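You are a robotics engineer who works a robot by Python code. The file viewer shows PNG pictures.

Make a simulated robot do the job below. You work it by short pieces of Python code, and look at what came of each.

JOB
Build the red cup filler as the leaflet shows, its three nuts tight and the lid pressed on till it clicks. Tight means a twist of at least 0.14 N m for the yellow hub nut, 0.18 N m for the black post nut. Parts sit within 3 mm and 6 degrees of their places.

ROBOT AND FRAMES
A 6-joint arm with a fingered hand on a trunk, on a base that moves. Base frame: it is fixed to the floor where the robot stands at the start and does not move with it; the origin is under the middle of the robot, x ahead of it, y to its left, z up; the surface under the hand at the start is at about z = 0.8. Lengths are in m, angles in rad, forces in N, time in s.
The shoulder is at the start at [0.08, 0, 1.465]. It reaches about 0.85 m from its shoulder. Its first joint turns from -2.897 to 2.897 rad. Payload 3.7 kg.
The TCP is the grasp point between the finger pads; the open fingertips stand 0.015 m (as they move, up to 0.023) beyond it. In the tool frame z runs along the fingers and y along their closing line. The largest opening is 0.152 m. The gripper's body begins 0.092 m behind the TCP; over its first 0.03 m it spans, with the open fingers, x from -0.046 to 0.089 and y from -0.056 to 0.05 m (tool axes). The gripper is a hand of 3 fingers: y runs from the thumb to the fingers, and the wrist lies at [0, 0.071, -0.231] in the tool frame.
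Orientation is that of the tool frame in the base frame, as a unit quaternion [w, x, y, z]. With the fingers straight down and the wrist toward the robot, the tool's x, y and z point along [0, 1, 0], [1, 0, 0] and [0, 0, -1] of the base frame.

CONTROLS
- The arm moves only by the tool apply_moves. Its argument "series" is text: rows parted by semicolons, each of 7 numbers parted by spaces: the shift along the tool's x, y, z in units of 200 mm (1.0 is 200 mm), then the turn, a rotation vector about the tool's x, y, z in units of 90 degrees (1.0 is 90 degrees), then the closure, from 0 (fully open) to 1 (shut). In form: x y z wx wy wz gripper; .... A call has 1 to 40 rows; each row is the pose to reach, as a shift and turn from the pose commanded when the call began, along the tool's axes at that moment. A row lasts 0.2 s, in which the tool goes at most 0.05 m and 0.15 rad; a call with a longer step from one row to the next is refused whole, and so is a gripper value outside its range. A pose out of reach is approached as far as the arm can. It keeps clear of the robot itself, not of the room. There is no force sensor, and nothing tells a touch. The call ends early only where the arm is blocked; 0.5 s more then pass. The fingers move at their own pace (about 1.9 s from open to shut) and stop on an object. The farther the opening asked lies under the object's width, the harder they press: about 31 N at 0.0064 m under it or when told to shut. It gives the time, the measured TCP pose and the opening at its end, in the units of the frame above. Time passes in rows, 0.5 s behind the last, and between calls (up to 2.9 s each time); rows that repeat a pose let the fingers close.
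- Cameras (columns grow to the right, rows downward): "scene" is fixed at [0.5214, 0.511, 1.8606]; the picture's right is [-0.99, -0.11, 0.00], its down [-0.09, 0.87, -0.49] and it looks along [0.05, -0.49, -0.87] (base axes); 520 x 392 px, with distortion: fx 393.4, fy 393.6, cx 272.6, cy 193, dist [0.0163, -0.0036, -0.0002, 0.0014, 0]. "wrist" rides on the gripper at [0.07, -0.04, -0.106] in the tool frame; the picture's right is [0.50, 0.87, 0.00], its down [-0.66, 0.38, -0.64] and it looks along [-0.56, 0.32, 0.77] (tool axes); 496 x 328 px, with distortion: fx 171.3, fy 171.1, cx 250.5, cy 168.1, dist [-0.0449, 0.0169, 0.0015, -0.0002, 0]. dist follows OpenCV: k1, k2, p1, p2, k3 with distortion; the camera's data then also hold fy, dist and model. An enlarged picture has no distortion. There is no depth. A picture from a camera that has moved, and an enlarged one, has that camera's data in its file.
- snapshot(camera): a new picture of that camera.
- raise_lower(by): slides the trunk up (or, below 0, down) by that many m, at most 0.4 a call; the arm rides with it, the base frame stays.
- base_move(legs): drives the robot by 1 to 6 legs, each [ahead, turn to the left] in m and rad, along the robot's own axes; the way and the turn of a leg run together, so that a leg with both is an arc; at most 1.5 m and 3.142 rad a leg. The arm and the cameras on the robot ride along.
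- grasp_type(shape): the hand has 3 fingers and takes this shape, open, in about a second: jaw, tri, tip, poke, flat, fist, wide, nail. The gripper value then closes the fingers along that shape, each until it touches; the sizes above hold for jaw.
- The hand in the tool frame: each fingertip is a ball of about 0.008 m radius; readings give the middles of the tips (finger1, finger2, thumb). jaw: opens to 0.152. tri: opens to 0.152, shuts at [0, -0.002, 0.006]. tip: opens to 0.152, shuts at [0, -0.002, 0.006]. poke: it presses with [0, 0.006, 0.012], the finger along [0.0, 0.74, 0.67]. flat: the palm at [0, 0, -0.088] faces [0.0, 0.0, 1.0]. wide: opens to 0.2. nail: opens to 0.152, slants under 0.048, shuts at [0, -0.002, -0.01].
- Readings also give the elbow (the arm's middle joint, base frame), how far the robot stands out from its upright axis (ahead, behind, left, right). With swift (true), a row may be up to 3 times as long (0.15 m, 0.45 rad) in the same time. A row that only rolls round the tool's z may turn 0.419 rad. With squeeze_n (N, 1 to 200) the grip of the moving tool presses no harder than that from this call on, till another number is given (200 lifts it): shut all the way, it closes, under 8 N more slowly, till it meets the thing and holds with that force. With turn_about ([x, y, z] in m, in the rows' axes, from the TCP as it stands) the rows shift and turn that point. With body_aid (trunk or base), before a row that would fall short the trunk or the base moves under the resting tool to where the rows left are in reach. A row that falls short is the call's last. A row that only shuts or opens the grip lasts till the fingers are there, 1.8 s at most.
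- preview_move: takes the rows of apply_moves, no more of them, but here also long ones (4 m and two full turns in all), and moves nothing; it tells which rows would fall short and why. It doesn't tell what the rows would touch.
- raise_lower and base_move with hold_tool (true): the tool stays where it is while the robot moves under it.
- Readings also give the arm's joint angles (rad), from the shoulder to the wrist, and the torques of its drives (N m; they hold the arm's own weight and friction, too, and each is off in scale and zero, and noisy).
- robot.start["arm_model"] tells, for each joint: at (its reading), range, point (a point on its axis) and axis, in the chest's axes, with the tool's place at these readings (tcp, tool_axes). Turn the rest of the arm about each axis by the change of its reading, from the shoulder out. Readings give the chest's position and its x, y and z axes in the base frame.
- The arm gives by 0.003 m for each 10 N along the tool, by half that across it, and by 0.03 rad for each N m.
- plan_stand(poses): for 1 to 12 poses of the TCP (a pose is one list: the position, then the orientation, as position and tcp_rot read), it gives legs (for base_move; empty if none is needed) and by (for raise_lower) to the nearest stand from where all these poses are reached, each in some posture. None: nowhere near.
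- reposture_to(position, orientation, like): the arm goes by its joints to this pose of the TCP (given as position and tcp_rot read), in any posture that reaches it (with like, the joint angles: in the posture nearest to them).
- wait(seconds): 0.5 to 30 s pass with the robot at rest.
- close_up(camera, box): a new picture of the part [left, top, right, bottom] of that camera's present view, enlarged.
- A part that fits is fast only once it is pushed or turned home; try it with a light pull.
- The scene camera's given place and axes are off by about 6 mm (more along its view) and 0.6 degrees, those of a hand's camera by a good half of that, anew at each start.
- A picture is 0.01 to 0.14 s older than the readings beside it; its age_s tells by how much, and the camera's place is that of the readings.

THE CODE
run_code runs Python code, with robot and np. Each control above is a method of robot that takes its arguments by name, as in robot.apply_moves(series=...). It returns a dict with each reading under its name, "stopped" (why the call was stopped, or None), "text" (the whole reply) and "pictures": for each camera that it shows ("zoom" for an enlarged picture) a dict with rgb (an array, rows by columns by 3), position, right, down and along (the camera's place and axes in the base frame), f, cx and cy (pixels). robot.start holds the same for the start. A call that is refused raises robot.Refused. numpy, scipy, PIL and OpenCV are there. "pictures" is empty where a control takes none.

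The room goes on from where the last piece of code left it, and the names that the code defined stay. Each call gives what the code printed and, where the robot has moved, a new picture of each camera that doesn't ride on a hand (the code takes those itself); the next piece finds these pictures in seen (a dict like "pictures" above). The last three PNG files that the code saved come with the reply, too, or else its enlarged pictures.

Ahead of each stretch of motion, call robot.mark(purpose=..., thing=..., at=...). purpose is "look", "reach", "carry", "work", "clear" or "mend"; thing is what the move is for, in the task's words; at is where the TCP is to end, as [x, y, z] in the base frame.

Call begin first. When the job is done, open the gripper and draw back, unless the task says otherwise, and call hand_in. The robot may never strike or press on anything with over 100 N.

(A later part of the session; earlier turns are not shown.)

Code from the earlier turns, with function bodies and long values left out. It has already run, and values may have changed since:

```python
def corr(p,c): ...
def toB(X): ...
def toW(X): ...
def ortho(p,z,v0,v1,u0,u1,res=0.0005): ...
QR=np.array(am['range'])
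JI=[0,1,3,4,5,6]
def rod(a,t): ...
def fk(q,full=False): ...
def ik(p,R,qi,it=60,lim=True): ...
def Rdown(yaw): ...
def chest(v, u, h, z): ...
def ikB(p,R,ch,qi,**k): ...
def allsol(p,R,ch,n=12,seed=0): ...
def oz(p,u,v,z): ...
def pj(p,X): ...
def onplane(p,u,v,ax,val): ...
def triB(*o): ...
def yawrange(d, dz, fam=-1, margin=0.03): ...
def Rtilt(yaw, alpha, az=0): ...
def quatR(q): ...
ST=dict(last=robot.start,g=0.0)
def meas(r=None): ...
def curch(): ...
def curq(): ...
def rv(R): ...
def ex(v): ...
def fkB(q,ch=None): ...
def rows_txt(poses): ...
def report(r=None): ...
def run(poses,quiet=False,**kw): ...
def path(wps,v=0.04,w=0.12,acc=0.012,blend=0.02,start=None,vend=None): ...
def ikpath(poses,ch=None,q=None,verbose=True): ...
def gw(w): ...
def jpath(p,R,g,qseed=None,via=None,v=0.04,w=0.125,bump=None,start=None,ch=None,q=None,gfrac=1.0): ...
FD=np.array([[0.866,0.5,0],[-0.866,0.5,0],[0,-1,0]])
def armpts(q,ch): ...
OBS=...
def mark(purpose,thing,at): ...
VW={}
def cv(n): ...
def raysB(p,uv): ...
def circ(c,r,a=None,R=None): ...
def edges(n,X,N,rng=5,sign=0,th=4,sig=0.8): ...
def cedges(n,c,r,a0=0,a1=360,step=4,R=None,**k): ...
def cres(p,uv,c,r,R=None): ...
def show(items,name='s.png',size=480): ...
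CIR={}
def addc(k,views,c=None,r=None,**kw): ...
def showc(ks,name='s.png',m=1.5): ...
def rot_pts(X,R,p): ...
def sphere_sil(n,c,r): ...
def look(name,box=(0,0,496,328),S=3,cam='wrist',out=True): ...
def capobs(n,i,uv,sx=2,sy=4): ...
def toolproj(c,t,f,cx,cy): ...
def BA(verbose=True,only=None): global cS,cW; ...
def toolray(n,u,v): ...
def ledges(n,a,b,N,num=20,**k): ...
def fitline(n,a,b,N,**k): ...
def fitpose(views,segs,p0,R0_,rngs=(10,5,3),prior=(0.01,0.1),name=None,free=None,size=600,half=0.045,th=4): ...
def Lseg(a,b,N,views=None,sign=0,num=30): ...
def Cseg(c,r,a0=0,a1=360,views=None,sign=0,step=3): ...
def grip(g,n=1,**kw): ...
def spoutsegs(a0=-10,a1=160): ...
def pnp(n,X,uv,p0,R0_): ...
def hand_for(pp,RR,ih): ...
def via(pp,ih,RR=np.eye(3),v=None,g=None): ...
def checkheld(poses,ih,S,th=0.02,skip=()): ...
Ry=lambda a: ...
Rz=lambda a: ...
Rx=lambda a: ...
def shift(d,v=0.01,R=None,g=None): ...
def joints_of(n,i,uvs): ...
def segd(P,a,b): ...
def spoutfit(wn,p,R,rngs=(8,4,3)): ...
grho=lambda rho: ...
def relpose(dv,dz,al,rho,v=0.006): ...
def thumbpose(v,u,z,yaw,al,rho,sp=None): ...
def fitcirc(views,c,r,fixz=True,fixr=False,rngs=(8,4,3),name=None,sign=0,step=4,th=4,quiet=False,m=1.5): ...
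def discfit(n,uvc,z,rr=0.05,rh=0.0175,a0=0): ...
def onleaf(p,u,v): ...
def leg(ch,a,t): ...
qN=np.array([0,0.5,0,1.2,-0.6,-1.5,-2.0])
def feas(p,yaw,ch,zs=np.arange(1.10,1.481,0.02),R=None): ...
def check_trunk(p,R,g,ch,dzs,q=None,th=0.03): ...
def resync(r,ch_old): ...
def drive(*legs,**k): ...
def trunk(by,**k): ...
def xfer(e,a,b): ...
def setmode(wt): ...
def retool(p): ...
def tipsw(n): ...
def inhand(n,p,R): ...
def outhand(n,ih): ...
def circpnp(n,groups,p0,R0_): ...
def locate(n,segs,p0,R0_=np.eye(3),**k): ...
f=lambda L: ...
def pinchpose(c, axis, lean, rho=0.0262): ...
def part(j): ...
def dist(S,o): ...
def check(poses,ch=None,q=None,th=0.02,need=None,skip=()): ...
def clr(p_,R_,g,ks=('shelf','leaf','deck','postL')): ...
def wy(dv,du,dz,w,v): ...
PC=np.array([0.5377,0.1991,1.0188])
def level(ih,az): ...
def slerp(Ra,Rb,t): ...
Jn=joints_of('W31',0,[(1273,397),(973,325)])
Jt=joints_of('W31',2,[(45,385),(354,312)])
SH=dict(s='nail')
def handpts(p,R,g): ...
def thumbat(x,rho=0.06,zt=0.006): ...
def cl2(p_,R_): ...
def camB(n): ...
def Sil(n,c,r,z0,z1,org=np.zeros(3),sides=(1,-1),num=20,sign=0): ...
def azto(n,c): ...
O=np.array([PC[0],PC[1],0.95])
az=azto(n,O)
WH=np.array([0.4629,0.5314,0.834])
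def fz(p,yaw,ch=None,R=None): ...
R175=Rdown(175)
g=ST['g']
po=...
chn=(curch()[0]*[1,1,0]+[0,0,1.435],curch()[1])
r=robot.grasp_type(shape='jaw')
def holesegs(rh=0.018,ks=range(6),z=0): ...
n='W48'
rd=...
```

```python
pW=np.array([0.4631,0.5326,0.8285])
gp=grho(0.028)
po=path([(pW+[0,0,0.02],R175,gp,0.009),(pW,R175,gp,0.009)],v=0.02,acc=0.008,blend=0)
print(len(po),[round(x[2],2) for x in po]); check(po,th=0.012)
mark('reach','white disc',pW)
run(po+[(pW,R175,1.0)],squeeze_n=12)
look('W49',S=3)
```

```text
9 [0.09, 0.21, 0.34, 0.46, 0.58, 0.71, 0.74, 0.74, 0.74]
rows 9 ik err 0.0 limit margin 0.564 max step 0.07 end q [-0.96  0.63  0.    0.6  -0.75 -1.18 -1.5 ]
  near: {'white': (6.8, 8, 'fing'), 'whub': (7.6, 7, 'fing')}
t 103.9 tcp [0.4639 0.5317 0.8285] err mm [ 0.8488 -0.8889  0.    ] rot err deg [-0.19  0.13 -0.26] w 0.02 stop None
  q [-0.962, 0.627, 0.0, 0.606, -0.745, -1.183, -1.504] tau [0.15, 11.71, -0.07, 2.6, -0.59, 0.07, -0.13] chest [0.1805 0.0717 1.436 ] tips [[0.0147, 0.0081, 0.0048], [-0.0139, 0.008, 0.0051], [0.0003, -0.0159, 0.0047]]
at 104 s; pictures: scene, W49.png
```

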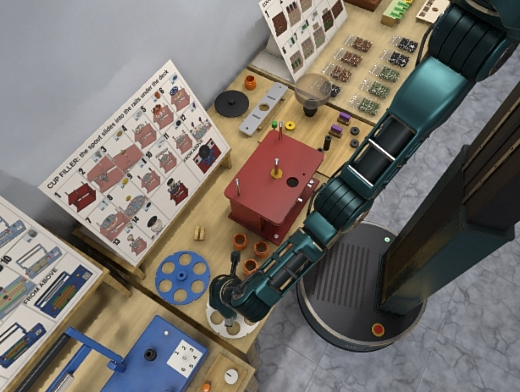

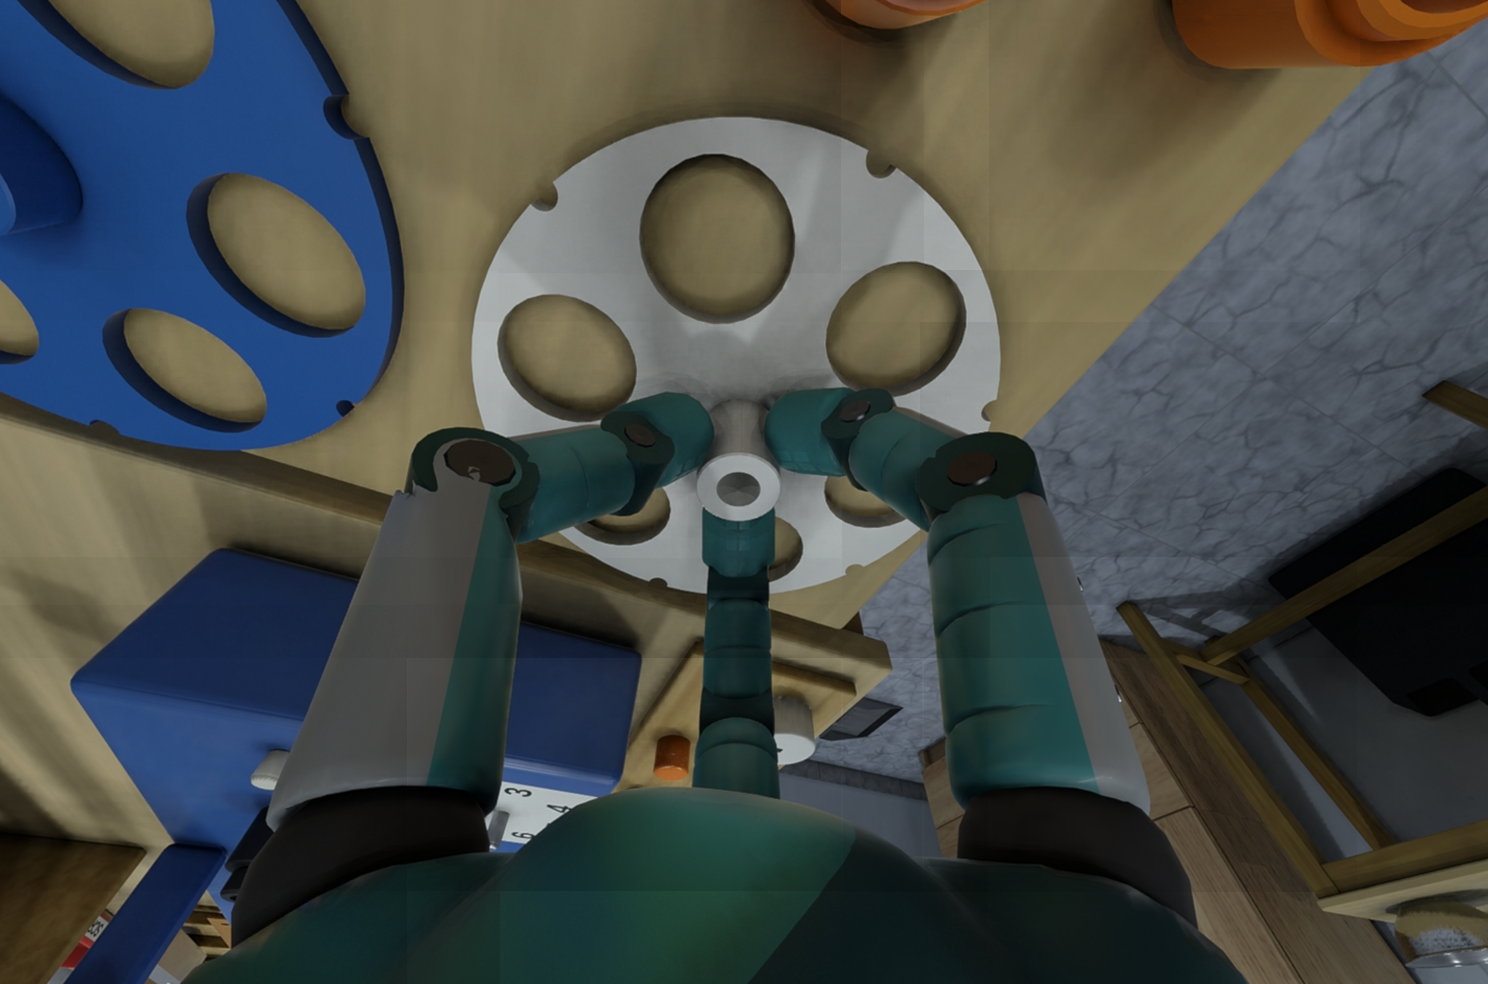

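```python
n='W49'
def whitesegs(n,org):
    az=azto(n,org); ks=[k for k in range(6) if abs((60*k-az+180)%360-180)<80]
    return holesegs(ks=ks)+[Cseg([0,0,0.0284],0.0055,step=6),Cseg([0,0,0],0.074,az-75,az+75,step=2)]
rd=fitpose([n],whitesegs(n,rd[0]),rd[0],np.eye(3),rngs=(6,3,2),prior=(0.003,0.03))
ihD=inhand(n,*rd); print(ihD)
SD=[[0.066*np.cos(a),0.066*np.sin(a),-0.002,0.008] for a in np.radians(np.arange(0,360,15))]+[[0.035*np.cos(a),0.035*np.sin(a),-0.002,0.003] for a in np.radians(np.arange(0,360,20))]
OBS.pop('white');OBS.pop('whub')
gD=grho(0.017)
hov=via([PC[0],PC[1],1.0335],ihD); print(hov[0])
po=path([(ST['p']+[0,0,0.04],None,1.0,0.02),(np.array([0.463,0.47,0.99]),hov[1],1.0,0.04),(np.array([0.475,0.33,1.056]),hov[1],1.0,0.04),(hov[0]+[0,0,0.003],hov[1],1.0,0.03),(hov[0],hov[1],1.0,0.01)],v=0.04,acc=0.008,blend=0.025)
check([(a,b,gD) for a,b,_ in po],th=0.02); checkheld(po,ihD,SD,th=0.03)
```

```text
fit [0.4637 0.5318 0.8059] rot deg [ 0.16 -0.17  0.14] med res 0.19 n 336
(array([-0.0005, -0.0002,  0.0222]), array([[-0.0912, -0.9958,  0.0066],
       [-0.9958,  0.0913,  0.0063],
       [-0.0069, -0.006 , -1.    ]]))
[0.5376 0.1988 1.0557]
rows 18 ik err 2e-05 limit margin 0.014 max step 0.19 end q [-0.17  0.06  0.    2.44 -0.37 -1.88 -2.8 ]
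  near: {'table': (18.7, 0, 'fing')}
  held near: {'table': (np.float64(1.6), 0), 'postL': (np.float64(13.0), 13), 'postC': (np.float64(6.3), 13), 'cup4': (np.float64(17.2), 2), 'blue': (np.float64(19.4), 0)}
at 104 s; pictures: none, as the robot has not moved
```

```python
po=path([(ST['p']+[0,0,0.04],None,1.0,0.02),(np.array([0.50,0.48,1.01]),hov[1],1.0,0.04),(np.array([0.53,0.39,1.066]),hov[1],1.0,0.04),(hov[0]+[0,0.02,0.008],hov[1],1.0,0.035),(hov[0],hov[1],1.0,0.012)],v=0.04,acc=0.008,blend=0.02)
Q=check([(a,b,gD) for a,b,_ in po],th=0.02); checkheld(po,ihD,SD,th=0.03)
mm=min(min((q-QR[:,0])[JI].min(),(QR[:,1]-q)[JI].min()) for q in Q)
assert mm>0.04
mark('carry','white disc',hov[0])
run(po)
look('W50',(130,20,370,230),S=4)
```

```text
rows 19 ik err 2e-05 limit margin 0.065 max step 0.16 end q [-0.17  0.06  0.    2.44 -0.37 -1.88 -2.8 ]
  near: {'table': (18.6, 0, 'fing')}
  held near: {'table': (np.float64(1.5), 0), 'postL': (np.float64(6.8), 14), 'postC': (np.float64(14.4), 13), 'cup4': (np.float64(18.4), 2), 'blue': (np.float64(19.3), 0)}
t 108.2 tcp [0.538  0.2002 1.0561] err mm [0.3468 1.4673 0.3952] rot err deg [-0.12 -0.06  0.24] w 0.02 stop None
  q [-0.175, 0.065, 0.0, 2.445, -0.379, -1.883, -2.805] tau [-0.96, 4.66, -0.12, 2.25, -0.33, 0.54, -0.08] chest [0.1808 0.0712 1.436 ] tips [[0.0139, 0.0084, 0.0047], [-0.0138, 0.0081, 0.0064], [0.0003, -0.0159, 0.0047]]
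at 108 s; pictures: scene, W50.png
```

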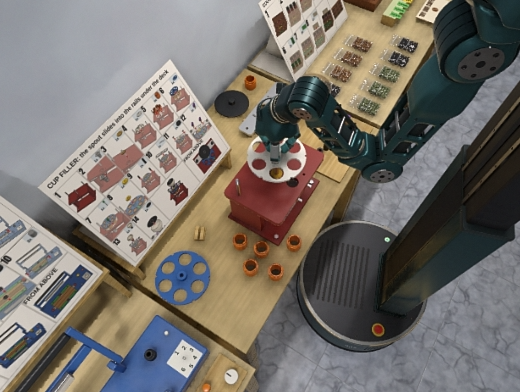

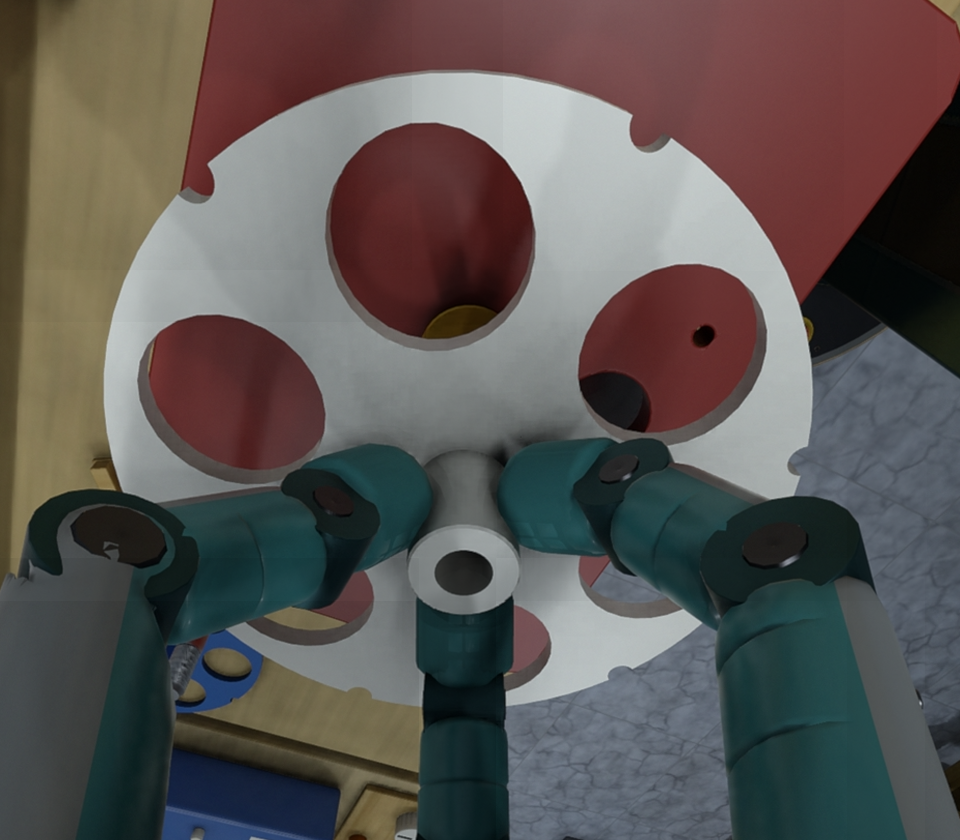

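```python
n='W50'
p_,R_=outhand(n,ihD)
rd=fitpose([n],whitesegs(n,p_),p_,R_,rngs=(8,4,2),prior=(0.003,0.03))
print(inhand(n,*rd)[0],tipsw(n)[0])
c_=cv(n)
print('pin',fitcirc([n],[0.4733,0.1621,0.95],0.00335,rngs=(6,3),step=10))
print('washer',fitcirc([(n,-110,-20)],[PC[0],PC[1],0.9522],0.016,fixr=True,rngs=(6,3)))
print('deckhole',fitcirc([(n,200,300)],[0.4877,0.1991,0.95],0.016,fixr=True,rngs=(6,3)))
print([oz(c_,*uv,0.95).round(4) for uv in [(213,5),(190,160),(810,292),(945,112)]])
n='W44'
print('W44 pin',fitcirc([n],[0.4733,0.1621,0.95],0.00335,rngs=(6,3),step=10))
print('W44 deckhole',fitcirc([(n,180,370)],[0.4877,0.1991,0.95],0.016,fixr=True,rngs=(6,3)))
r_=fitpose([n],Sil(n,[0,0],0.005,0.003,0.05,O)+[Cseg([0,0,0],0.005,az-70,az+70,step=10)],O,np.eye(3),rngs=(6,3),prior=(0.003,0.003,1e-5,1e-5,1e-5,1e-5))
n='W47'
print('W47 washer',fitcirc([(n,180,400)],[PC[0],PC[1],0.953],0.0055,rngs=(6,3)),fitcirc([(n,140,440)],[PC[0],PC[1],0.9522],0.016,fixr=True,rngs=(6,3)))
print('W47 deckhole',fitcirc([n],[0.4877,0.1991,0.95],0.016,rngs=(8,3)))
r_=fitpose([n],Sil(n,[0,0],0.005,0.006,0.03,O)+[Cseg([0,0,0.003],0.005,az-70,az+70,step=10)],O,np.eye(3),rngs=(6,3),prior=(0.003,0.003,1e-5,1e-5,1e-5,1e-5))
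```

```text
fit [0.5391 0.1994 1.0336] rot deg [-1.01 -0.87  0.87] med res 0.25 n 331
[-0.0002 -0.0008  0.022 ] [0.5385 0.1994 1.0556]
circ [0.4739 0.163  0.95  ] dia 6.74 res 0.19 n 36
pin (array([0.4739, 0.163 , 0.95  ]), np.float64(0.003371716924527244))
circ [0.5375 0.1995 0.9522] dia 32.0 res 0.07 n 20
washer (array([0.5375, 0.1995, 0.9522]), 0.016)
circ [0.488  0.1996 0.95  ] dia 32.0 res 0.14 n 25
deckhole (array([0.488 , 0.1996, 0.95  ]), 0.016)
[array([0.6272, 0.1494, 0.95  ]), array([0.6262, 0.1835, 0.95  ]), array([0.4528, 0.1387, 0.95  ]), array([0.4524, 0.0894, 0.95  ])]
circ [0.473  0.1631 0.95  ] dia 6.76 res 0.17 n 36
W44 pin (array([0.473 , 0.1631, 0.95  ]), np.float64(0.0033788490128439596))
circ [0.4871 0.2    0.95  ] dia 32.0 res 0.23 n 27
W44 deckhole (array([0.4871, 0.2   , 0.95  ]), 0.016)
fit [0.5372 0.2002 0.95  ] rot deg [-0.  0.  0.] med res 0.2 n 47
circ [0.5375 0.2004 0.953 ] dia 11.1 res 0.16 n 45
circ [0.5374 0.2005 0.9522] dia 32.0 res 0.41 n 48
W47 washer (array([0.5375, 0.2004, 0.953 ]), np.float64(0.0055513176762171665)) (array([0.5374, 0.2005, 0.9522]), 0.016)
circ [0.4879 0.2007 0.95  ] dia 33.03 res 0.57 n 67
W47 deckhole (array([0.4879, 0.2007, 0.95  ]), np.float64(0.01651520935969323))
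fit [0.5381 0.2001 0.95  ] rot deg [-0.  0.  0.] med res 0.45 n 49
at 108 s; pictures: none, as the robot has not moved
```

```python
def fix(n,part,tp,tR=np.eye(3),v=None,g=None):
    pt,Rt=tipsw(n);pc,Rc=VW[n]['cmd'];dR=tR@part[1].T
    o_=(pc+np.array(tp)+dR@(pt-part[0])-pt,dR@Rc,g)
    return o_ if v is None else o_+(v,)
post=np.array([0.5381,0.1999])
po=path([fix('W50',rd,[*post,1.028],v=0.004),fix('W50',rd,[*post,1.013],v=0.004)],v=0.004,blend=0)
print(len(po)); check([(a,b,gD) for a,b,_ in po],th=0.015)
mark('carry','white disc',fix('W50',rd,[*post,0.958])[0])
run(po)
look('W51',(130,20,370,230),S=4)
n='W51'
p_,R_=outhand(n,inhand('W50',*rd))
rd1=fitpose([n],whitesegs(n,p_),p_,R_,rngs=(8,4,2),prior=(0.003,0.03))
print(inhand(n,*rd1)[0],tipsw(n)[0])
```

```text
6
rows 6 ik err 0.0 limit margin 0.129 max step 0.02 end q [-0.15  0.01  0.    2.4  -0.35 -1.8  -2.75]
  near: {'postC': (7.0, 5, 'fing')}
t 109.9 tcp [0.5378 0.1992 1.0358] err mm [0.8381 0.2893 0.6975] rot err deg [-0.23 -0.04  0.02] w 0.0197 stop None
  q [-0.159, 0.021, 0.0, 2.398, -0.353, -1.81, -2.756] tau [-0.01, 4.33, 0.14, 2.27, -0.29, 0.63, -0.06] chest [0.1805 0.0713 1.436 ] tips [[0.0139, 0.0084, 0.0047], [-0.0138, 0.0081, 0.0064], [0.0003, -0.0159, 0.0047]]
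fit [0.5381 0.1991 1.0133] rot deg [-0.37 -0.12 -0.09] med res 0.27 n 336
[-0.0001 -0.0008  0.0221] [0.5378 0.1989 1.0354]
at 110 s; pictures: scene, W51.png
```

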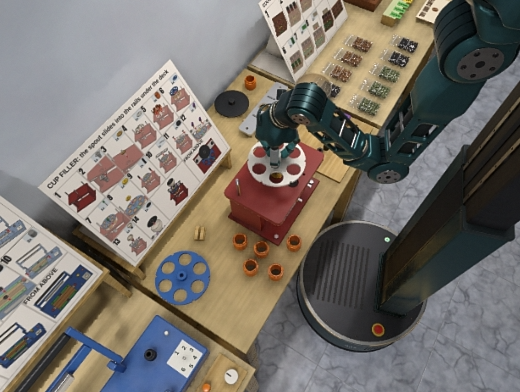

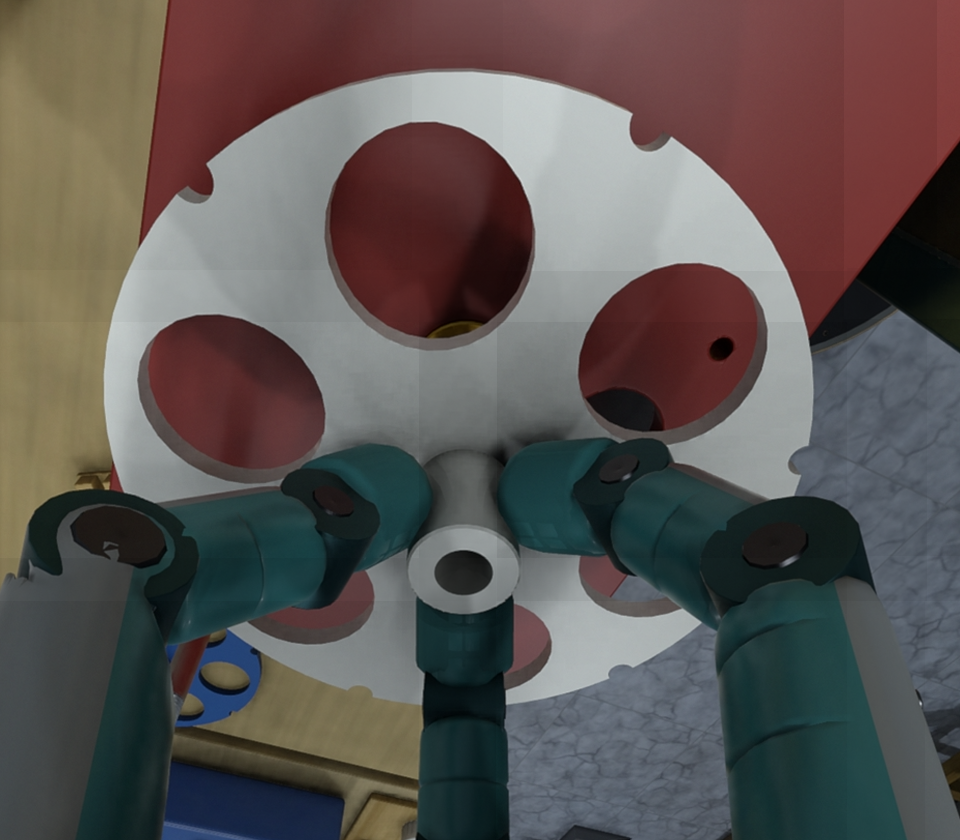

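```python
tg=fix('W51',rd1,[0.5381,0.1994,0.9588])
po=path([(tg[0]+[0,0,0.008],tg[1],None,0.014),(tg[0],tg[1],None,0.005)],v=0.014,acc=0.005,blend=0)
run(po)
look('W52',(130,20,370,230),S=5)
n='W52'
p_,R_=outhand(n,inhand('W51',*rd1))
rd2=fitpose([n],whitesegs(n,p_),p_,R_,rngs=(8,4,2),prior=(0.003,0.03))
print(inhand(n,*rd2)[0],tipsw(n)[0])
```

```text
t 111.8 tcp [0.5365 0.1996 0.9827] err mm [-0.4965  0.6203  2.0836] rot err deg [-0.14  0.07 -0.07] w 0.0182 stop None
  q [-0.148, -0.082, 0.0, 2.265, -0.33, -1.587, -2.679] tau [-0.04, 3.3, -0.11, 2.94, -0.58, 0.63, -0.16] chest [0.1803 0.0717 1.436 ] tips [[0.0139, 0.0084, 0.0047], [-0.0138, 0.0081, 0.0064], [-0.0012, -0.0167, 0.0055]]
fit [0.5368 0.1992 0.9598] rot deg [-0.19  0.89  0.6 ] med res 0.21 n 307
[-0.0001 -0.0007  0.0223] [0.5367 0.1988 0.9821]
at 112 s; pictures: scene, W52.png
```

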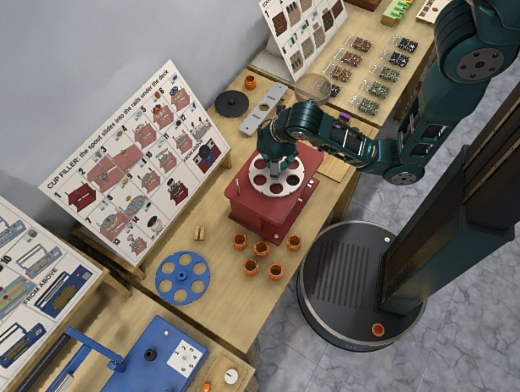

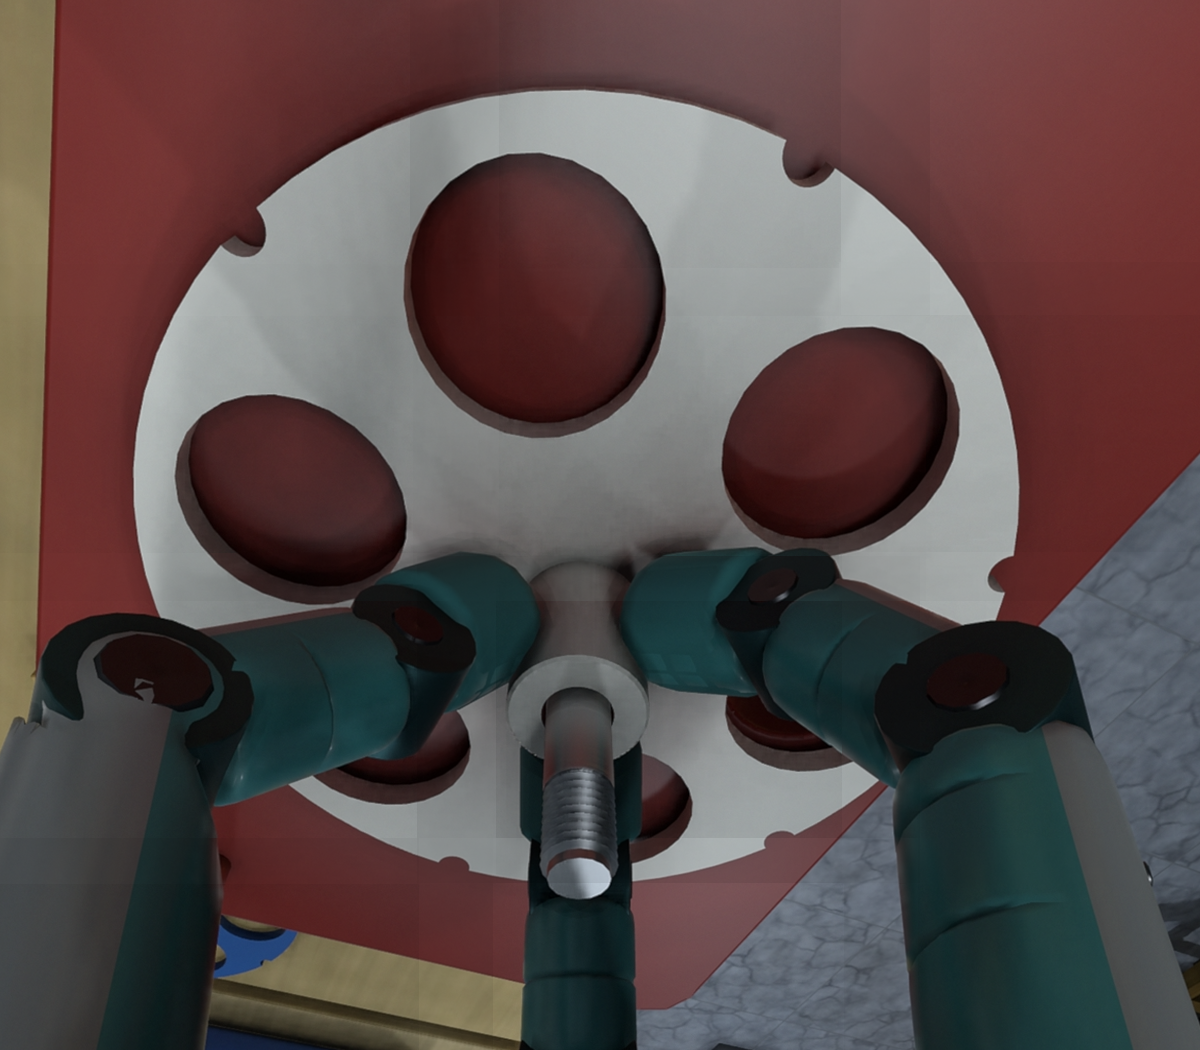

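```python
def linefit(n,a,b,N,rng=6,sign=0):
    X,NN,_,_=Lseg(a,b,N,num=60);e=edges(n,X,NN,rng=rng,sign=sign)
    P=np.array([oz(cv(n),*q,a[2]) for q in e])[:,:2]
    for it in range(4):
        m=P.mean(0);d=np.linalg.svd(P-m)[2][0];rs=(P-m)@np.array([-d[1],d[0]]);P=P[np.abs(rs)<max(2*np.median(np.abs(rs))*1.5,5e-5)]
    if d@(np.array(b)-np.array(a))[:2]<0: d=-d
    return m.round(4),round(float(np.degrees(np.arctan2(d[1],d[0]))),2),len(P)
n='W52'
print(linefit(n,[0.6265,0.12,0.95],[0.6265,0.23,0.95],[1,0,0],rng=12))
print(linefit(n,[0.452,0.14,0.95],[0.452,0.175,0.95],[-1,0,0],rng=12))
print(linefit(n,[0.452,0.245,0.95],[0.452,0.30,0.95],[-1,0,0],rng=8))
print(rd2[0],np.degrees(rv(rd2[1])))
print(fitcirc([n],[0.537,0.199,1.0188],0.0039,rngs=(10,4),step=8))
```

```text
(array([0.6271, 0.1911]), 89.99, 43)
(array([0.4514, 0.1552]), 89.97, 51)
(array([0.4515, 0.2728]), 89.95, 60)
[0.5368 0.1992 0.9598] [-0.1924  0.8942  0.596 ]
circ [0.5367 0.2001 1.0188] dia 8.02 res 0.14 n 44
(array([0.5367, 0.2001, 1.0188]), np.float64(0.004009580552281082))
at 112 s; pictures: none, as the robot has not moved
```

```python
tg=fix('W52',rd2,[0.5368,0.1997,0.9575])
tg=(tg[0],Rz(-0.6)@ST['R'],1.0)
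run([tg],quiet=True)
mark('clear','white disc',tg[0])
grip(grho(0.030))
look('W53',(130,20,370,230),S=5,out=False)
n='W53'
rd3=fitpose([n],whitesegs(n,rd2[0]),rd2[0],np.eye(3),rngs=(8,4,2),prior=(0.003,0.03),name='fp.png',half=0.085,size=800)
print(linefit(n,[0.6265,0.12,0.95],[0.6265,0.23,0.95],[1,0,0],rng=12),linefit(n,[0.452,0.14,0.95],[0.452,0.175,0.95],[-1,0,0],rng=12))
print(fitcirc([n],[0.537,0.1995,1.0188],0.004,rngs=(10,4),step=8))
```

```text
t 113.9 tcp [0.5377 0.1998 0.9788] err mm [1.1076 0.3359 0.4641] rot err deg [-0.06  0.01  0.11] w 0.0441 stop None
  q [-0.154, -0.086, 0.0, 2.257, -0.337, -1.58, -2.665] tau [-0.05, 3.68, 0.15, 3.12, -0.28, 0.43, -0.09] chest [0.1807 0.0714 1.436 ] tips [[0.026, 0.0143, 0.0055], [-0.026, 0.0149, 0.0063], [-0.0001, -0.0305, 0.0065]]
fit [0.5387 0.1999 0.9587] rot deg [-0.03  0.01  0.45] med res 0.18 n 259
(array([0.6278, 0.1818]), 89.91, 25) (array([0.4539, 0.1509]), 89.99, 35)
circ [0.5376 0.1991 1.0188] dia 8.81 res 1.58 n 19
(array([0.5376, 0.1991, 1.0188]), np.float64(0.004404712566668959))
at 114 s; pictures: scene, fp.png
```

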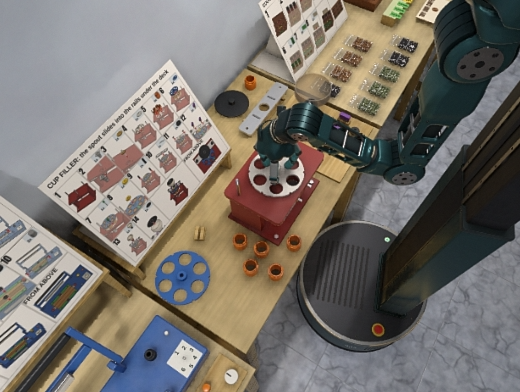

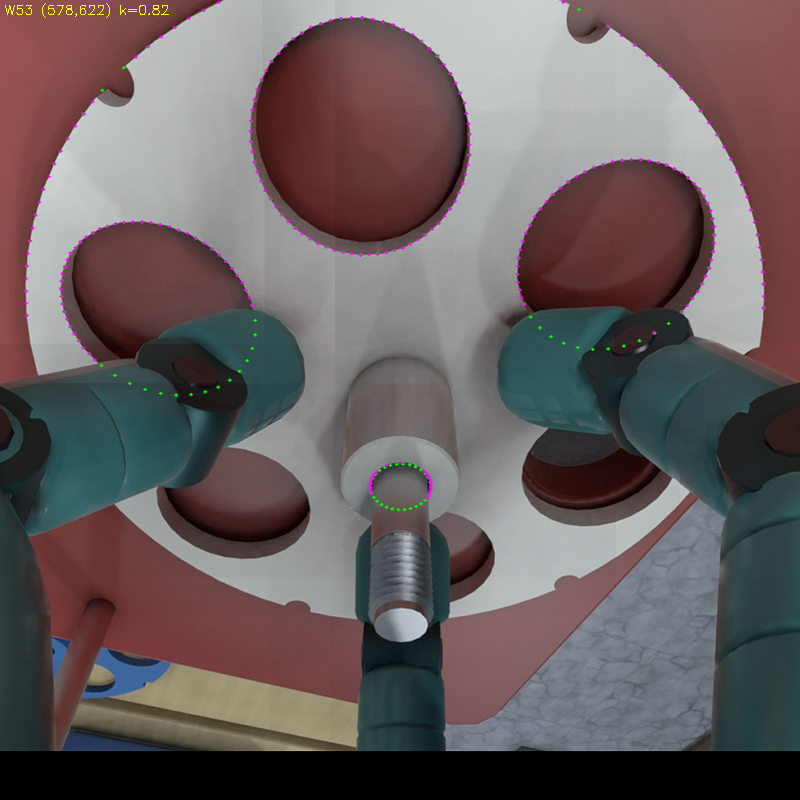

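```python
print(Jn,Jt,FD)
np.set_printoptions(suppress=True,precision=4)
print(handpts(np.zeros(3),np.eye(3),grho(0.026)))
show([('W53',(600,560),600)],'s.png',size=1200)
```

```text
[[ 0.0548  0.0317 -0.05  ]
 [ 0.0393  0.0227 -0.0189]] [[-0.     -0.0644 -0.0498]
 [ 0.     -0.0484 -0.0192]] [[ 0.866  0.5    0.   ]
 [-0.866  0.5    0.   ]
 [ 0.    -1.     0.   ]]
[[ 0.0242  0.014   0.0055  0.0102]
 [ 0.0284  0.0164 -0.0001  0.0102]
 [ 0.0325  0.0188 -0.0056  0.0102]
 [ 0.0368  0.0212 -0.0113  0.012 ]
 [ 0.0404  0.0233 -0.0226  0.012 ]
 [ 0.0441  0.0254 -0.034   0.012 ]
 [ 0.0478  0.0276 -0.0456  0.012 ]
 [ 0.0423  0.0244 -0.0609  0.012 ]
 [ 0.0368  0.0213 -0.0762  0.012 ]
 [-0.0242  0.014   0.0055  0.0102]
 [-0.0284  0.0164 -0.0001  0.0102]
 [-0.0325  0.0188 -0.0056  0.0102]
 [-0.0368  0.0212 -0.0113  0.012 ]
 [-0.0404  0.0233 -0.0226  0.012 ]
 [-0.0441  0.0254 -0.034   0.012 ]
 [-0.0478  0.0276 -0.0456  0.012 ]
 [-0.0423  0.0244 -0.0609  0.012 ]
 [-0.0368  0.0213 -0.0762  0.012 ]
 [ 0.     -0.028   0.0055  0.0102]
 [ 0.     -0.031  -0.0016  0.0102]
 [ 0.     -0.034  -0.0087  0.0102]
 [ 0.     -0.0372 -0.016   0.012 ]
 [ 0.     -0.0431 -0.0257  0.012 ]
 [ 0.     -0.0491 -0.0355  0.012 ]
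 [ 0.     -0.0552 -0.0456  0.012 ]
 [ 0.     -0.0489 -0.0609  0.012 ]
 [ 0.     -0.0425 -0.0762  0.012 ]
 [ 0.036   0.     -0.105   0.014 ]
 [ 0.0255  0.0255 -0.105   0.014 ]
 [ 0.      0.036  -0.105   0.014 ]
 [-0.0255  0.0255 -0.105   0.014 ]
 [-0.036   0.     -0.105   0.014 ]
 [-0.0255 -0.0255 -0.105   0.014 ]
 [-0.     -0.036  -0.105   0.014 ]
 [ 0.0255 -0.0255 -0.105   0.014 ]
 [ 0.036   0.     -0.125   0.014 ]
 [ 0.0255  0.0255 -0.125   0.014 ]
 [ 0.      0.036  -0.125   0.014 ]
 [-0.0255  0.0255 -0.125   0.014 ]
 [-0.036   0.     -0.125   0.014 ]
 [-0.0255 -0.0255 -0.125   0.014 ]
 [-0.     -0.036  -0.125   0.014 ]
 [ 0.0255 -0.0255 -0.125   0.014 ]
 [ 0.0723 -0.0495 -0.1034  0.002 ]
 [ 0.05   -0.03   -0.125   0.015 ]
 [ 0.      0.01   -0.155   0.035 ]
 [ 0.      0.035  -0.188   0.04  ]
 [ 0.0723 -0.0495 -0.1034  0.002 ]
 [ 0.0773 -0.0524 -0.1103  0.002 ]
 [ 0.0823 -0.0553 -0.1172  0.002 ]
 [ 0.0665 -0.0462 -0.109   0.002 ]
 [ 0.0715 -0.0491 -0.1159  0.002 ]
 [ 0.0765 -0.052  -0.1228  0.002 ]
 [ 0.0607 -0.0429 -0.1146  0.002 ]
 [ 0.0657 -0.0457 -0.1214  0.002 ]
 [ 0.0708 -0.0486 -0.1283  0.002 ]
 [ 0.081  -0.0344 -0.1034  0.002 ]
 [ 0.086  -0.0373 -0.1103  0.002 ]
 [ 0.091  -0.0402 -0.1172  0.002 ]
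 [ 0.0752 -0.0311 -0.109   0.002 ]
 [ 0.0802 -0.034  -0.1159  0.002 ]
 [ 0.0852 -0.0369 -0.1227  0.002 ]
 [ 0.0694 -0.0278 -0.1146  0.002 ]
 [ 0.0744 -0.0307 -0.1214  0.002 ]
 [ 0.0795 -0.0336 -0.1283  0.002 ]]
at 114 s; pictures: s.png
```

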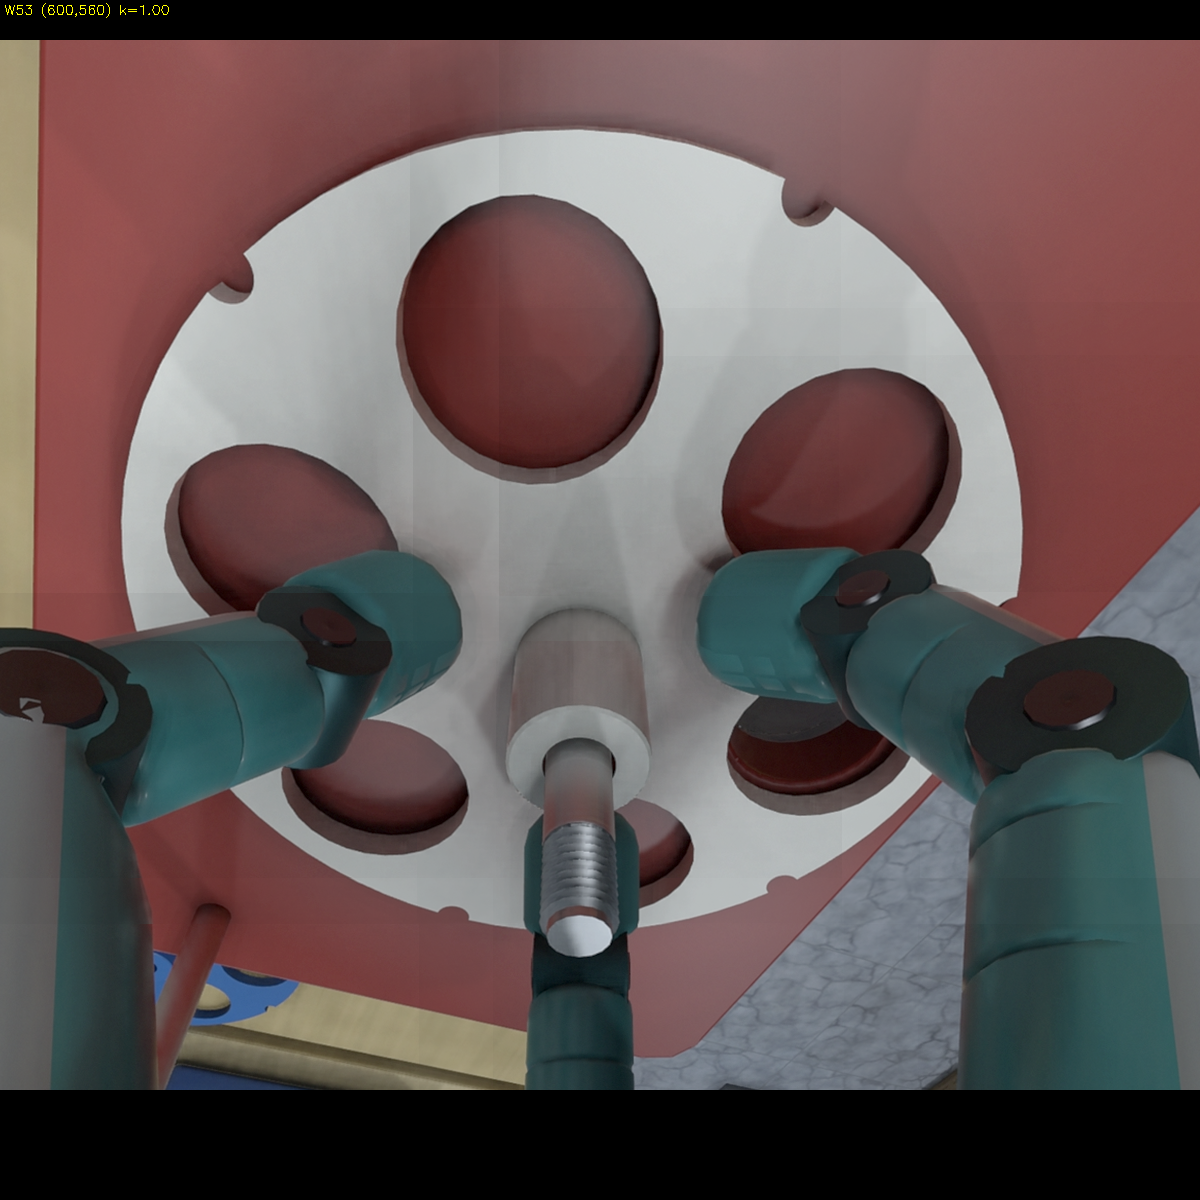

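```python
OBS['white']=('c',np.array(PC[:2]),0.074,0.953,0.9585); OBS['whub']=('c',np.array(PC[:2]),0.0107,0.953,0.9868)
OBS['postC']=('c',np.array(PC[:2]),0.005,0.95,1.019)
def chz(z,ch=None):
    ch=ch or curch();return (np.r_[ch[0][:2],z],ch[1])
def ikm(p,R,ch):
    pl=ch[1].T@(np.array(p)-ch[0]);qi=qN.copy();qi[0]=-np.arctan2(pl[1],pl[0]-0.08)
    q,e=ikB(p,R,ch,qi,it=40);m=min((q-QR[:,0])[JI].min(),(QR[:,1]-q)[JI].min())
    return q,(m if e<2e-4 else -1)
def clr(p,R,g,skip=(),q=None,ch=None,obs=None):
    S=handpts(np.array(p),R,g)
    if q is not None: S=np.r_[S,armpts(q,ch)]
    best=(9,'','')
    for n,o in (obs or OBS).items():
        if n in skip: continue
        d=dist(S,o);j=d.argmin()
        if d[j]<best[0]: best=(d[j],n,part(j))
    return best
chT=chz(1.478)
def picksearch(k,skip=(),tilts=(0,4,8,12),azs=(270,),yaws=range(100,261,10),ch=chT,z=0.8325,rho=0.033):
    c_=OBS[k][1];out=[]
    for t in tilts:
        for a in (azs if t else (0,)):
            for yaw in yaws:
                R=Rtilt(yaw,t,a);p=np.r_[c_,z-0.0055]-R[:,2]*0.0055
                q,m=ikm(p,R,ch)
                if m<0.08: continue
                b=min(clr(p-R[:,2]*h_,R,grho(rho),skip=(k,'table')+tuple(skip),q=q if h_==0 else None,ch=ch) for h_ in (0,0.012,0.025,0.04,0.06,0.08,0.1))
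                out.append((t,a,yaw,round(b[0]*1000,1),b[1],b[2],round(m,2)))
    return out
def best(o_,nb=3):
    for t in sorted(set(x[0] for x in o_)):
        print('   ',sorted([x for x in o_ if x[0]==t],key=lambda x:-x[3])[:nb])
for k,sk,azs in [('cup2',(),(270,)),('cup4',('cup2',),(270,)),('cup3',('cup2','cup4'),(270,)),('cup5',('cup2','cup4','cup3'),(270,)),('cup1',('cup2','cup4','cup3','cup5'),(0,330))]:
    print(k);best(picksearch(k,sk,azs=azs))
```

```text
cup2
    [(0, 0, 120, np.float64(12.5), 'cup4', 'fing', np.float64(0.23)), (0, 0, 130, np.float64(9.4), 'cup3', 'fing', np.float64(0.29)), (0, 0, 230, np.float64(8.1), 'cup4', 'fing', np.float64(0.24))]
    [(4, 270, 120, np.float64(12.6), 'cup4', 'fing', np.float64(0.22)), (4, 270, 130, np.float64(10.5), 'cup3', 'fing', np.float64(0.27)), (4, 270, 230, np.float64(7.5), 'cup4', 'fing', np.float64(0.25))]
    [(8, 270, 120, np.float64(12.9), 'cup4', 'fing', np.float64(0.24)), (8, 270, 130, np.float64(11.7), 'cup3', 'fing', np.float64(0.27)), (8, 270, 140, np.float64(8.0), 'cup3', 'fing', np.float64(0.33))]
    [(12, 270, 130, np.float64(12.8), 'cup3', 'fing', np.float64(0.32)), (12, 270, 140, np.float64(9.0), 'cup3', 'fing', np.float64(0.34)), (12, 270, 160, np.float64(7.9), 'cup3', 'fing', np.float64(0.46))]
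cup4
    [(0, 0, 130, np.float64(2.0), 'deck', 'cam', np.float64(0.47)), (0, 0, 180, np.float64(0.2), 'cup3', 'fing', np.float64(0.89)), (0, 0, 120, np.float64(-0.4), 'cup3', 'fing', np.float64(0.44))]
    [(4, 270, 170, np.float64(8.9), 'deck', 'cam', np.float64(0.75)), (4, 270, 140, np.float64(7.4), 'deck', 'cam', np.float64(0.53)), (4, 270, 130, np.float64(7.2), 'cup3', 'fing', np.float64(0.39))]
    [(8, 270, 160, np.float64(15.0), 'cup5', 'fing', np.float64(0.65)), (8, 270, 150, np.float64(12.5), 'cup5', 'fing', np.float64(0.51)), (8, 270, 170, np.float64(10.2), 'cup3', 'fing', np.float64(0.73))]
    [(12, 270, 160, np.float64(16.5), 'cup3', 'fing', np.float64(0.4)), (12, 270, 170, np.float64(10.5), 'cup3', 'fing', np.float64(0.62)), (12, 270, 180, np.float64(4.2), 'cup3', 'fing', np.float64(0.76))]
cup3
    [(0, 0, 160, np.float64(-9.5), 'deck', 'palm', np.float64(0.68)), (0, 0, 150, np.float64(-10.4), 'deck', 'palm', np.float64(0.57)), (0, 0, 170, np.float64(-11.1), 'deck', 'palm', np.float64(0.79))]
    [(4, 270, 170, np.float64(-7.6), 'deck', 'cam', np.float64(0.74)), (4, 270, 140, np.float64(-7.7), 'deck', 'cam', np.float64(0.45)), (4, 270, 150, np.float64(-7.7), 'deck', 'cam', np.float64(0.54))]
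    [(8, 270, 150, np.float64(-5.0), 'deck', 'cam', np.float64(0.51)), (8, 270, 130, np.float64(-5.4), 'deck', 'cam', np.float64(0.36)), (8, 270, 160, np.float64(-5.4), 'deck', 'cam', np.float64(0.6))]
    [(12, 270, 120, np.float64(0.9), 'deck', 'fing', np.float64(0.37)), (12, 270, 150, np.float64(-0.3), 'deck', 'cam', np.float64(0.49)), (12, 270, 160, np.float64(-0.9), 'deck', 'cam', np.float64(0.57))]
cup5
    [(0, 0, 130, np.float64(-8.8), 'deck', 'cam', np.float64(0.56)), (0, 0, 140, np.float64(-8.8), 'deck', 'cam', np.float64(0.63)), (0, 0, 150, np.float64(-8.8), 'deck', 'cam', np.float64(0.72))]
    [(4, 270, 120, np.float64(-7.1), 'deck', 'cam', np.float64(0.28)), (4, 270, 180, np.float64(-7.3), 'deck', 'cam', np.float64(0.97)), (4, 270, 130, np.float64(-7.5), 'deck', 'cam', np.float64(0.55))]
    [(8, 270, 200, np.float64(-2.9), 'deck', 'fing', np.float64(0.61)), (8, 270, 210, np.float64(-3.7), 'deck', 'fing', np.float64(0.36)), (8, 270, 150, np.float64(-5.0), 'deck', 'cam', np.float64(0.65))]
    [(12, 270, 200, np.float64(3.3), 'deck', 'fing', np.float64(0.64)), (12, 270, 220, np.float64(3.3), 'deck', 'fing', np.float64(0.12)), (12, 270, 210, np.float64(2.5), 'deck', 'fing', np.float64(0.39))]
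cup1
    [(0, 0, 110, np.float64(-12.9), 'deck', 'palm', np.float64(0.12)), (0, 0, 120, np.float64(-13.8), 'deck', 'palm', np.float64(0.19)), (0, 0, 210, np.float64(-13.8), 'deck', 'palm', np.float64(0.58))]
    [(4, 0, 110, np.float64(-5.1), 'deck', 'palm', np.float64(0.12)), (4, 0, 120, np.float64(-6.0), 'deck', 'palm', np.float64(0.18)), (4, 330, 110, np.float64(-6.1), 'deck', 'palm', np.float64(0.09))]
    [(8, 0, 110, np.float64(2.8), 'deck', 'palm', np.float64(0.12)), (8, 0, 120, np.float64(1.9), 'deck', 'palm', np.float64(0.18)), (8, 0, 130, np.float64(0.8), 'deck', 'palm', np.float64(0.25))]
    [(12, 0, 110, np.float64(10.8), 'deck', 'palm', np.float64(0.11)), (12, 0, 120, np.float64(9.9), 'deck', 'palm', np.float64(0.17)), (12, 0, 130, np.float64(8.8), 'deck', 'palm', np.float64(0.24))]
at 114 s; pictures: none, as the robot has not moved
```

```python
for k,sk,azs,tl,yw,z in [('cup4',(),(270,),(4,5,6),range(150,181,5),0.8335),('cup3',('cup4',),(270,),(12,14,16,18),range(140,166,5),0.834),('cup5',('cup4','cup3'),(270,),(12,14,16),range(140,166,5),0.834),('cup1',('cup2','cup4','cup3','cup5'),(345,0,15),(8,10,12),range(110,171,5),0.833)]:
    print(k);best(picksearch(k,sk,azs=azs,tilts=tl,yaws=yw,z=z,rho=0.032),2)
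def holeP(A): return np.array([PC[0]+0.05*np.cos(np.radians(A)),PC[1]+0.0005+0.05*np.sin(np.radians(A))])
def cupobs(A): return {'c%d'%A:('c',holeP(A),0.02,0.9585,0.9885),'s%d'%A:('c',holeP(A),0.0175,0.9585,0.9935)}
def placesearch(A,nb,t,rel,yaws,z=0.987,ch=chT):
    ob={k:OBS[k] for k in ('postC','postL','postR','white','whub','deck','hopper','leaf','shelf')}
    for a in nb: ob.update(cupobs(a))
    for yaw in yaws:
        R=Rtilt(yaw,t,yaw+rel);p=np.r_[holeP(A),z-0.0055]-R[:,2]*0.0055
        q,m=ikm(p,R,ch);m2=ikm(p+[0,0,0.045],R,ch)[1];m3=ikm(p+[0,0,0.075],R,ch)[1]
        b=[min(clr(p+[0,0,h_],R,grho(rho),obs=ob) for h_ in (0,0.01,0.02,0.03,0.04)) for rho in (0.026,0.030)]
        print('  A',A,'yaw',yaw,[(round(x[0]*1000,1),x[1]) for x in b],np.round([m,m2,m3],2))
placesearch(180,[],5,105,(140,150,160,170,180))
placesearch(120,[180],15,120,(135,140,145,150))
placesearch(60,[120],15,120,(150,155,160,165))
placesearch(0,[60],0,0,(135,140,145))
placesearch(240,[180],10,235,(135,140,145))
placesearch(300,[240,0],0,0,(155,160,165))
```

```text
cup4
    [(4, 270, 175, np.float64(6.1), 'cup3', 'fing', np.float64(0.79)), (4, 270, 170, np.float64(5.9), 'cup2', 'fing', np.float64(0.75))]
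    [(5, 270, 175, np.float64(6.5), 'cup3', 'fing', np.float64(0.79)), (5, 270, 170, np.float64(6.1), 'cup2', 'fing', np.float64(0.74))]
    [(6, 270, 175, np.float64(6.7), 'cup3', 'fing', np.float64(0.78)), (6, 270, 170, np.float64(6.3), 'cup2', 'fing', np.float64(0.73))]
cup3
    [(12, 270, 150, np.float64(1.2), 'deck', 'cam', np.float64(0.48)), (12, 270, 155, np.float64(1.0), 'deck', 'cam', np.float64(0.52))]
    [(14, 270, 150, np.float64(3.3), 'deck', 'cam', np.float64(0.48)), (14, 270, 145, np.float64(3.0), 'deck', 'cam', np.float64(0.45))]
    [(16, 270, 150, np.float64(5.2), 'deck', 'cam', np.float64(0.48)), (16, 270, 155, np.float64(5.0), 'deck', 'cam', np.float64(0.51))]
    [(18, 270, 150, np.float64(7.0), 'deck', 'cam', np.float64(0.49)), (18, 270, 155, np.float64(6.8), 'deck', 'cam', np.float64(0.52))]
cup5
    [(12, 270, 150, np.float64(1.2), 'deck', 'cam', np.float64(0.4)), (12, 270, 155, np.float64(1.0), 'deck', 'cam', np.float64(0.53))]
    [(14, 270, 155, np.float64(3.0), 'deck', 'cam', np.float64(0.33)), (14, 270, 160, np.float64(2.7), 'deck', 'cam', np.float64(0.49))]
    [(16, 270, 165, np.float64(3.9), 'deck', 'cam', np.float64(0.46))]
cup1
    [(8, 0, 110, np.float64(2.8), 'deck', 'palm', np.float64(0.11)), (8, 0, 115, np.float64(2.8), 'deck', 'palm', np.float64(0.14))]
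    [(10, 0, 110, np.float64(6.8), 'deck', 'palm', np.float64(0.11)), (10, 0, 115, np.float64(6.8), 'deck', 'palm', np.float64(0.14))]
    [(12, 0, 110, np.float64(10.8), 'deck', 'palm', np.float64(0.11)), (12, 0, 115, np.float64(10.8), 'deck', 'palm', np.float64(0.14))]
  A 180 yaw 140 [(np.float64(10.4), 'white'), (np.float64(10.1), 'white')] [ 0.14  0.01 -1.  ]
  A 180 yaw 150 [(np.float64(4.9), 'postC'), (np.float64(4.9), 'postC')] [0.24 0.11 0.01]
  A 180 yaw 160 [(np.float64(-2.7), 'postC'), (np.float64(-2.9), 'postC')] [0.35 0.2  0.1 ]
  A 180 yaw 170 [(np.float64(-8.1), 'postC'), (np.float64(-9.8), 'postC')] [0.34 0.2  0.12]
  A 180 yaw 180 [(np.float64(-8.8), 'postC'), (np.float64(-10.8), 'postC')] [0.31 0.17 0.09]
  A 120 yaw 135 [(np.float64(4.1), 'whub'), (np.float64(0.9), 'whub')] [-1 -1 -1]
  A 120 yaw 140 [(np.float64(4.0), 'c180'), (np.float64(2.9), 'whub')] [ 0.05 -1.   -1.  ]
  A 120 yaw 145 [(np.float64(1.7), 'c180'), (np.float64(0.4), 'c180')] [ 0.1  0.  -1. ]
  A 120 yaw 150 [(np.float64(-0.7), 'c180'), (np.float64(-2.2), 'c180')] [ 0.15  0.05 -1.  ]
  A 60 yaw 150 [(np.float64(-3.7), 'c120'), (np.float64(-4.6), 'c120')] [0.25 0.15 0.08]
  A 60 yaw 155 [(np.float64(-1.3), 'c120'), (np.float64(-2.1), 'c120')] [0.3  0.2  0.13]
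  A 60 yaw 160 [(np.float64(1.2), 'c120'), (np.float64(0.8), 'c120')] [0.36 0.25 0.17]
  A 60 yaw 165 [(np.float64(2.4), 'whub'), (np.float64(0.5), 'whub')] [0.41 0.3  0.22]
  A 0 yaw 135 [(np.float64(-4.4), 'postC'), (np.float64(-4.5), 'postC')] [0.28 0.15 0.07]
  A 0 yaw 140 [(np.float64(-0.4), 'postC'), (np.float64(-1.0), 'whub')] [0.33 0.2  0.11]
  A 0 yaw 145 [(np.float64(-0.4), 'c60'), (np.float64(-1.1), 'c60')] [0.38 0.24 0.15]
  A 240 yaw 135 [(np.float64(0.3), 'postC'), (np.float64(-1.8), 'whub')] [0.33 0.19 0.1 ]
  A 240 yaw 140 [(np.float64(1.5), 'c180'), (np.float64(0.7), 'whub')] [0.31 0.17 0.08]
  A 240 yaw 145 [(np.float64(-1.2), 'c180'), (np.float64(-2.0), 'c180')] [0.3  0.15 0.07]
  A 300 yaw 155 [(np.float64(-0.4), 'c240'), (np.float64(-1.1), 'c240')] [0.46 0.34 0.23]
  A 300 yaw 160 [(np.float64(0.2), 'postC'), (np.float64(-0.9), 'whub')] [0.45 0.32 0.25]
  A 300 yaw 165 [(np.float64(-3.9), 'postC'), (np.float64(-3.9), 'postC')] [0.38 0.31 0.24]
at 114 s; pictures: none, as the robot has not moved
```

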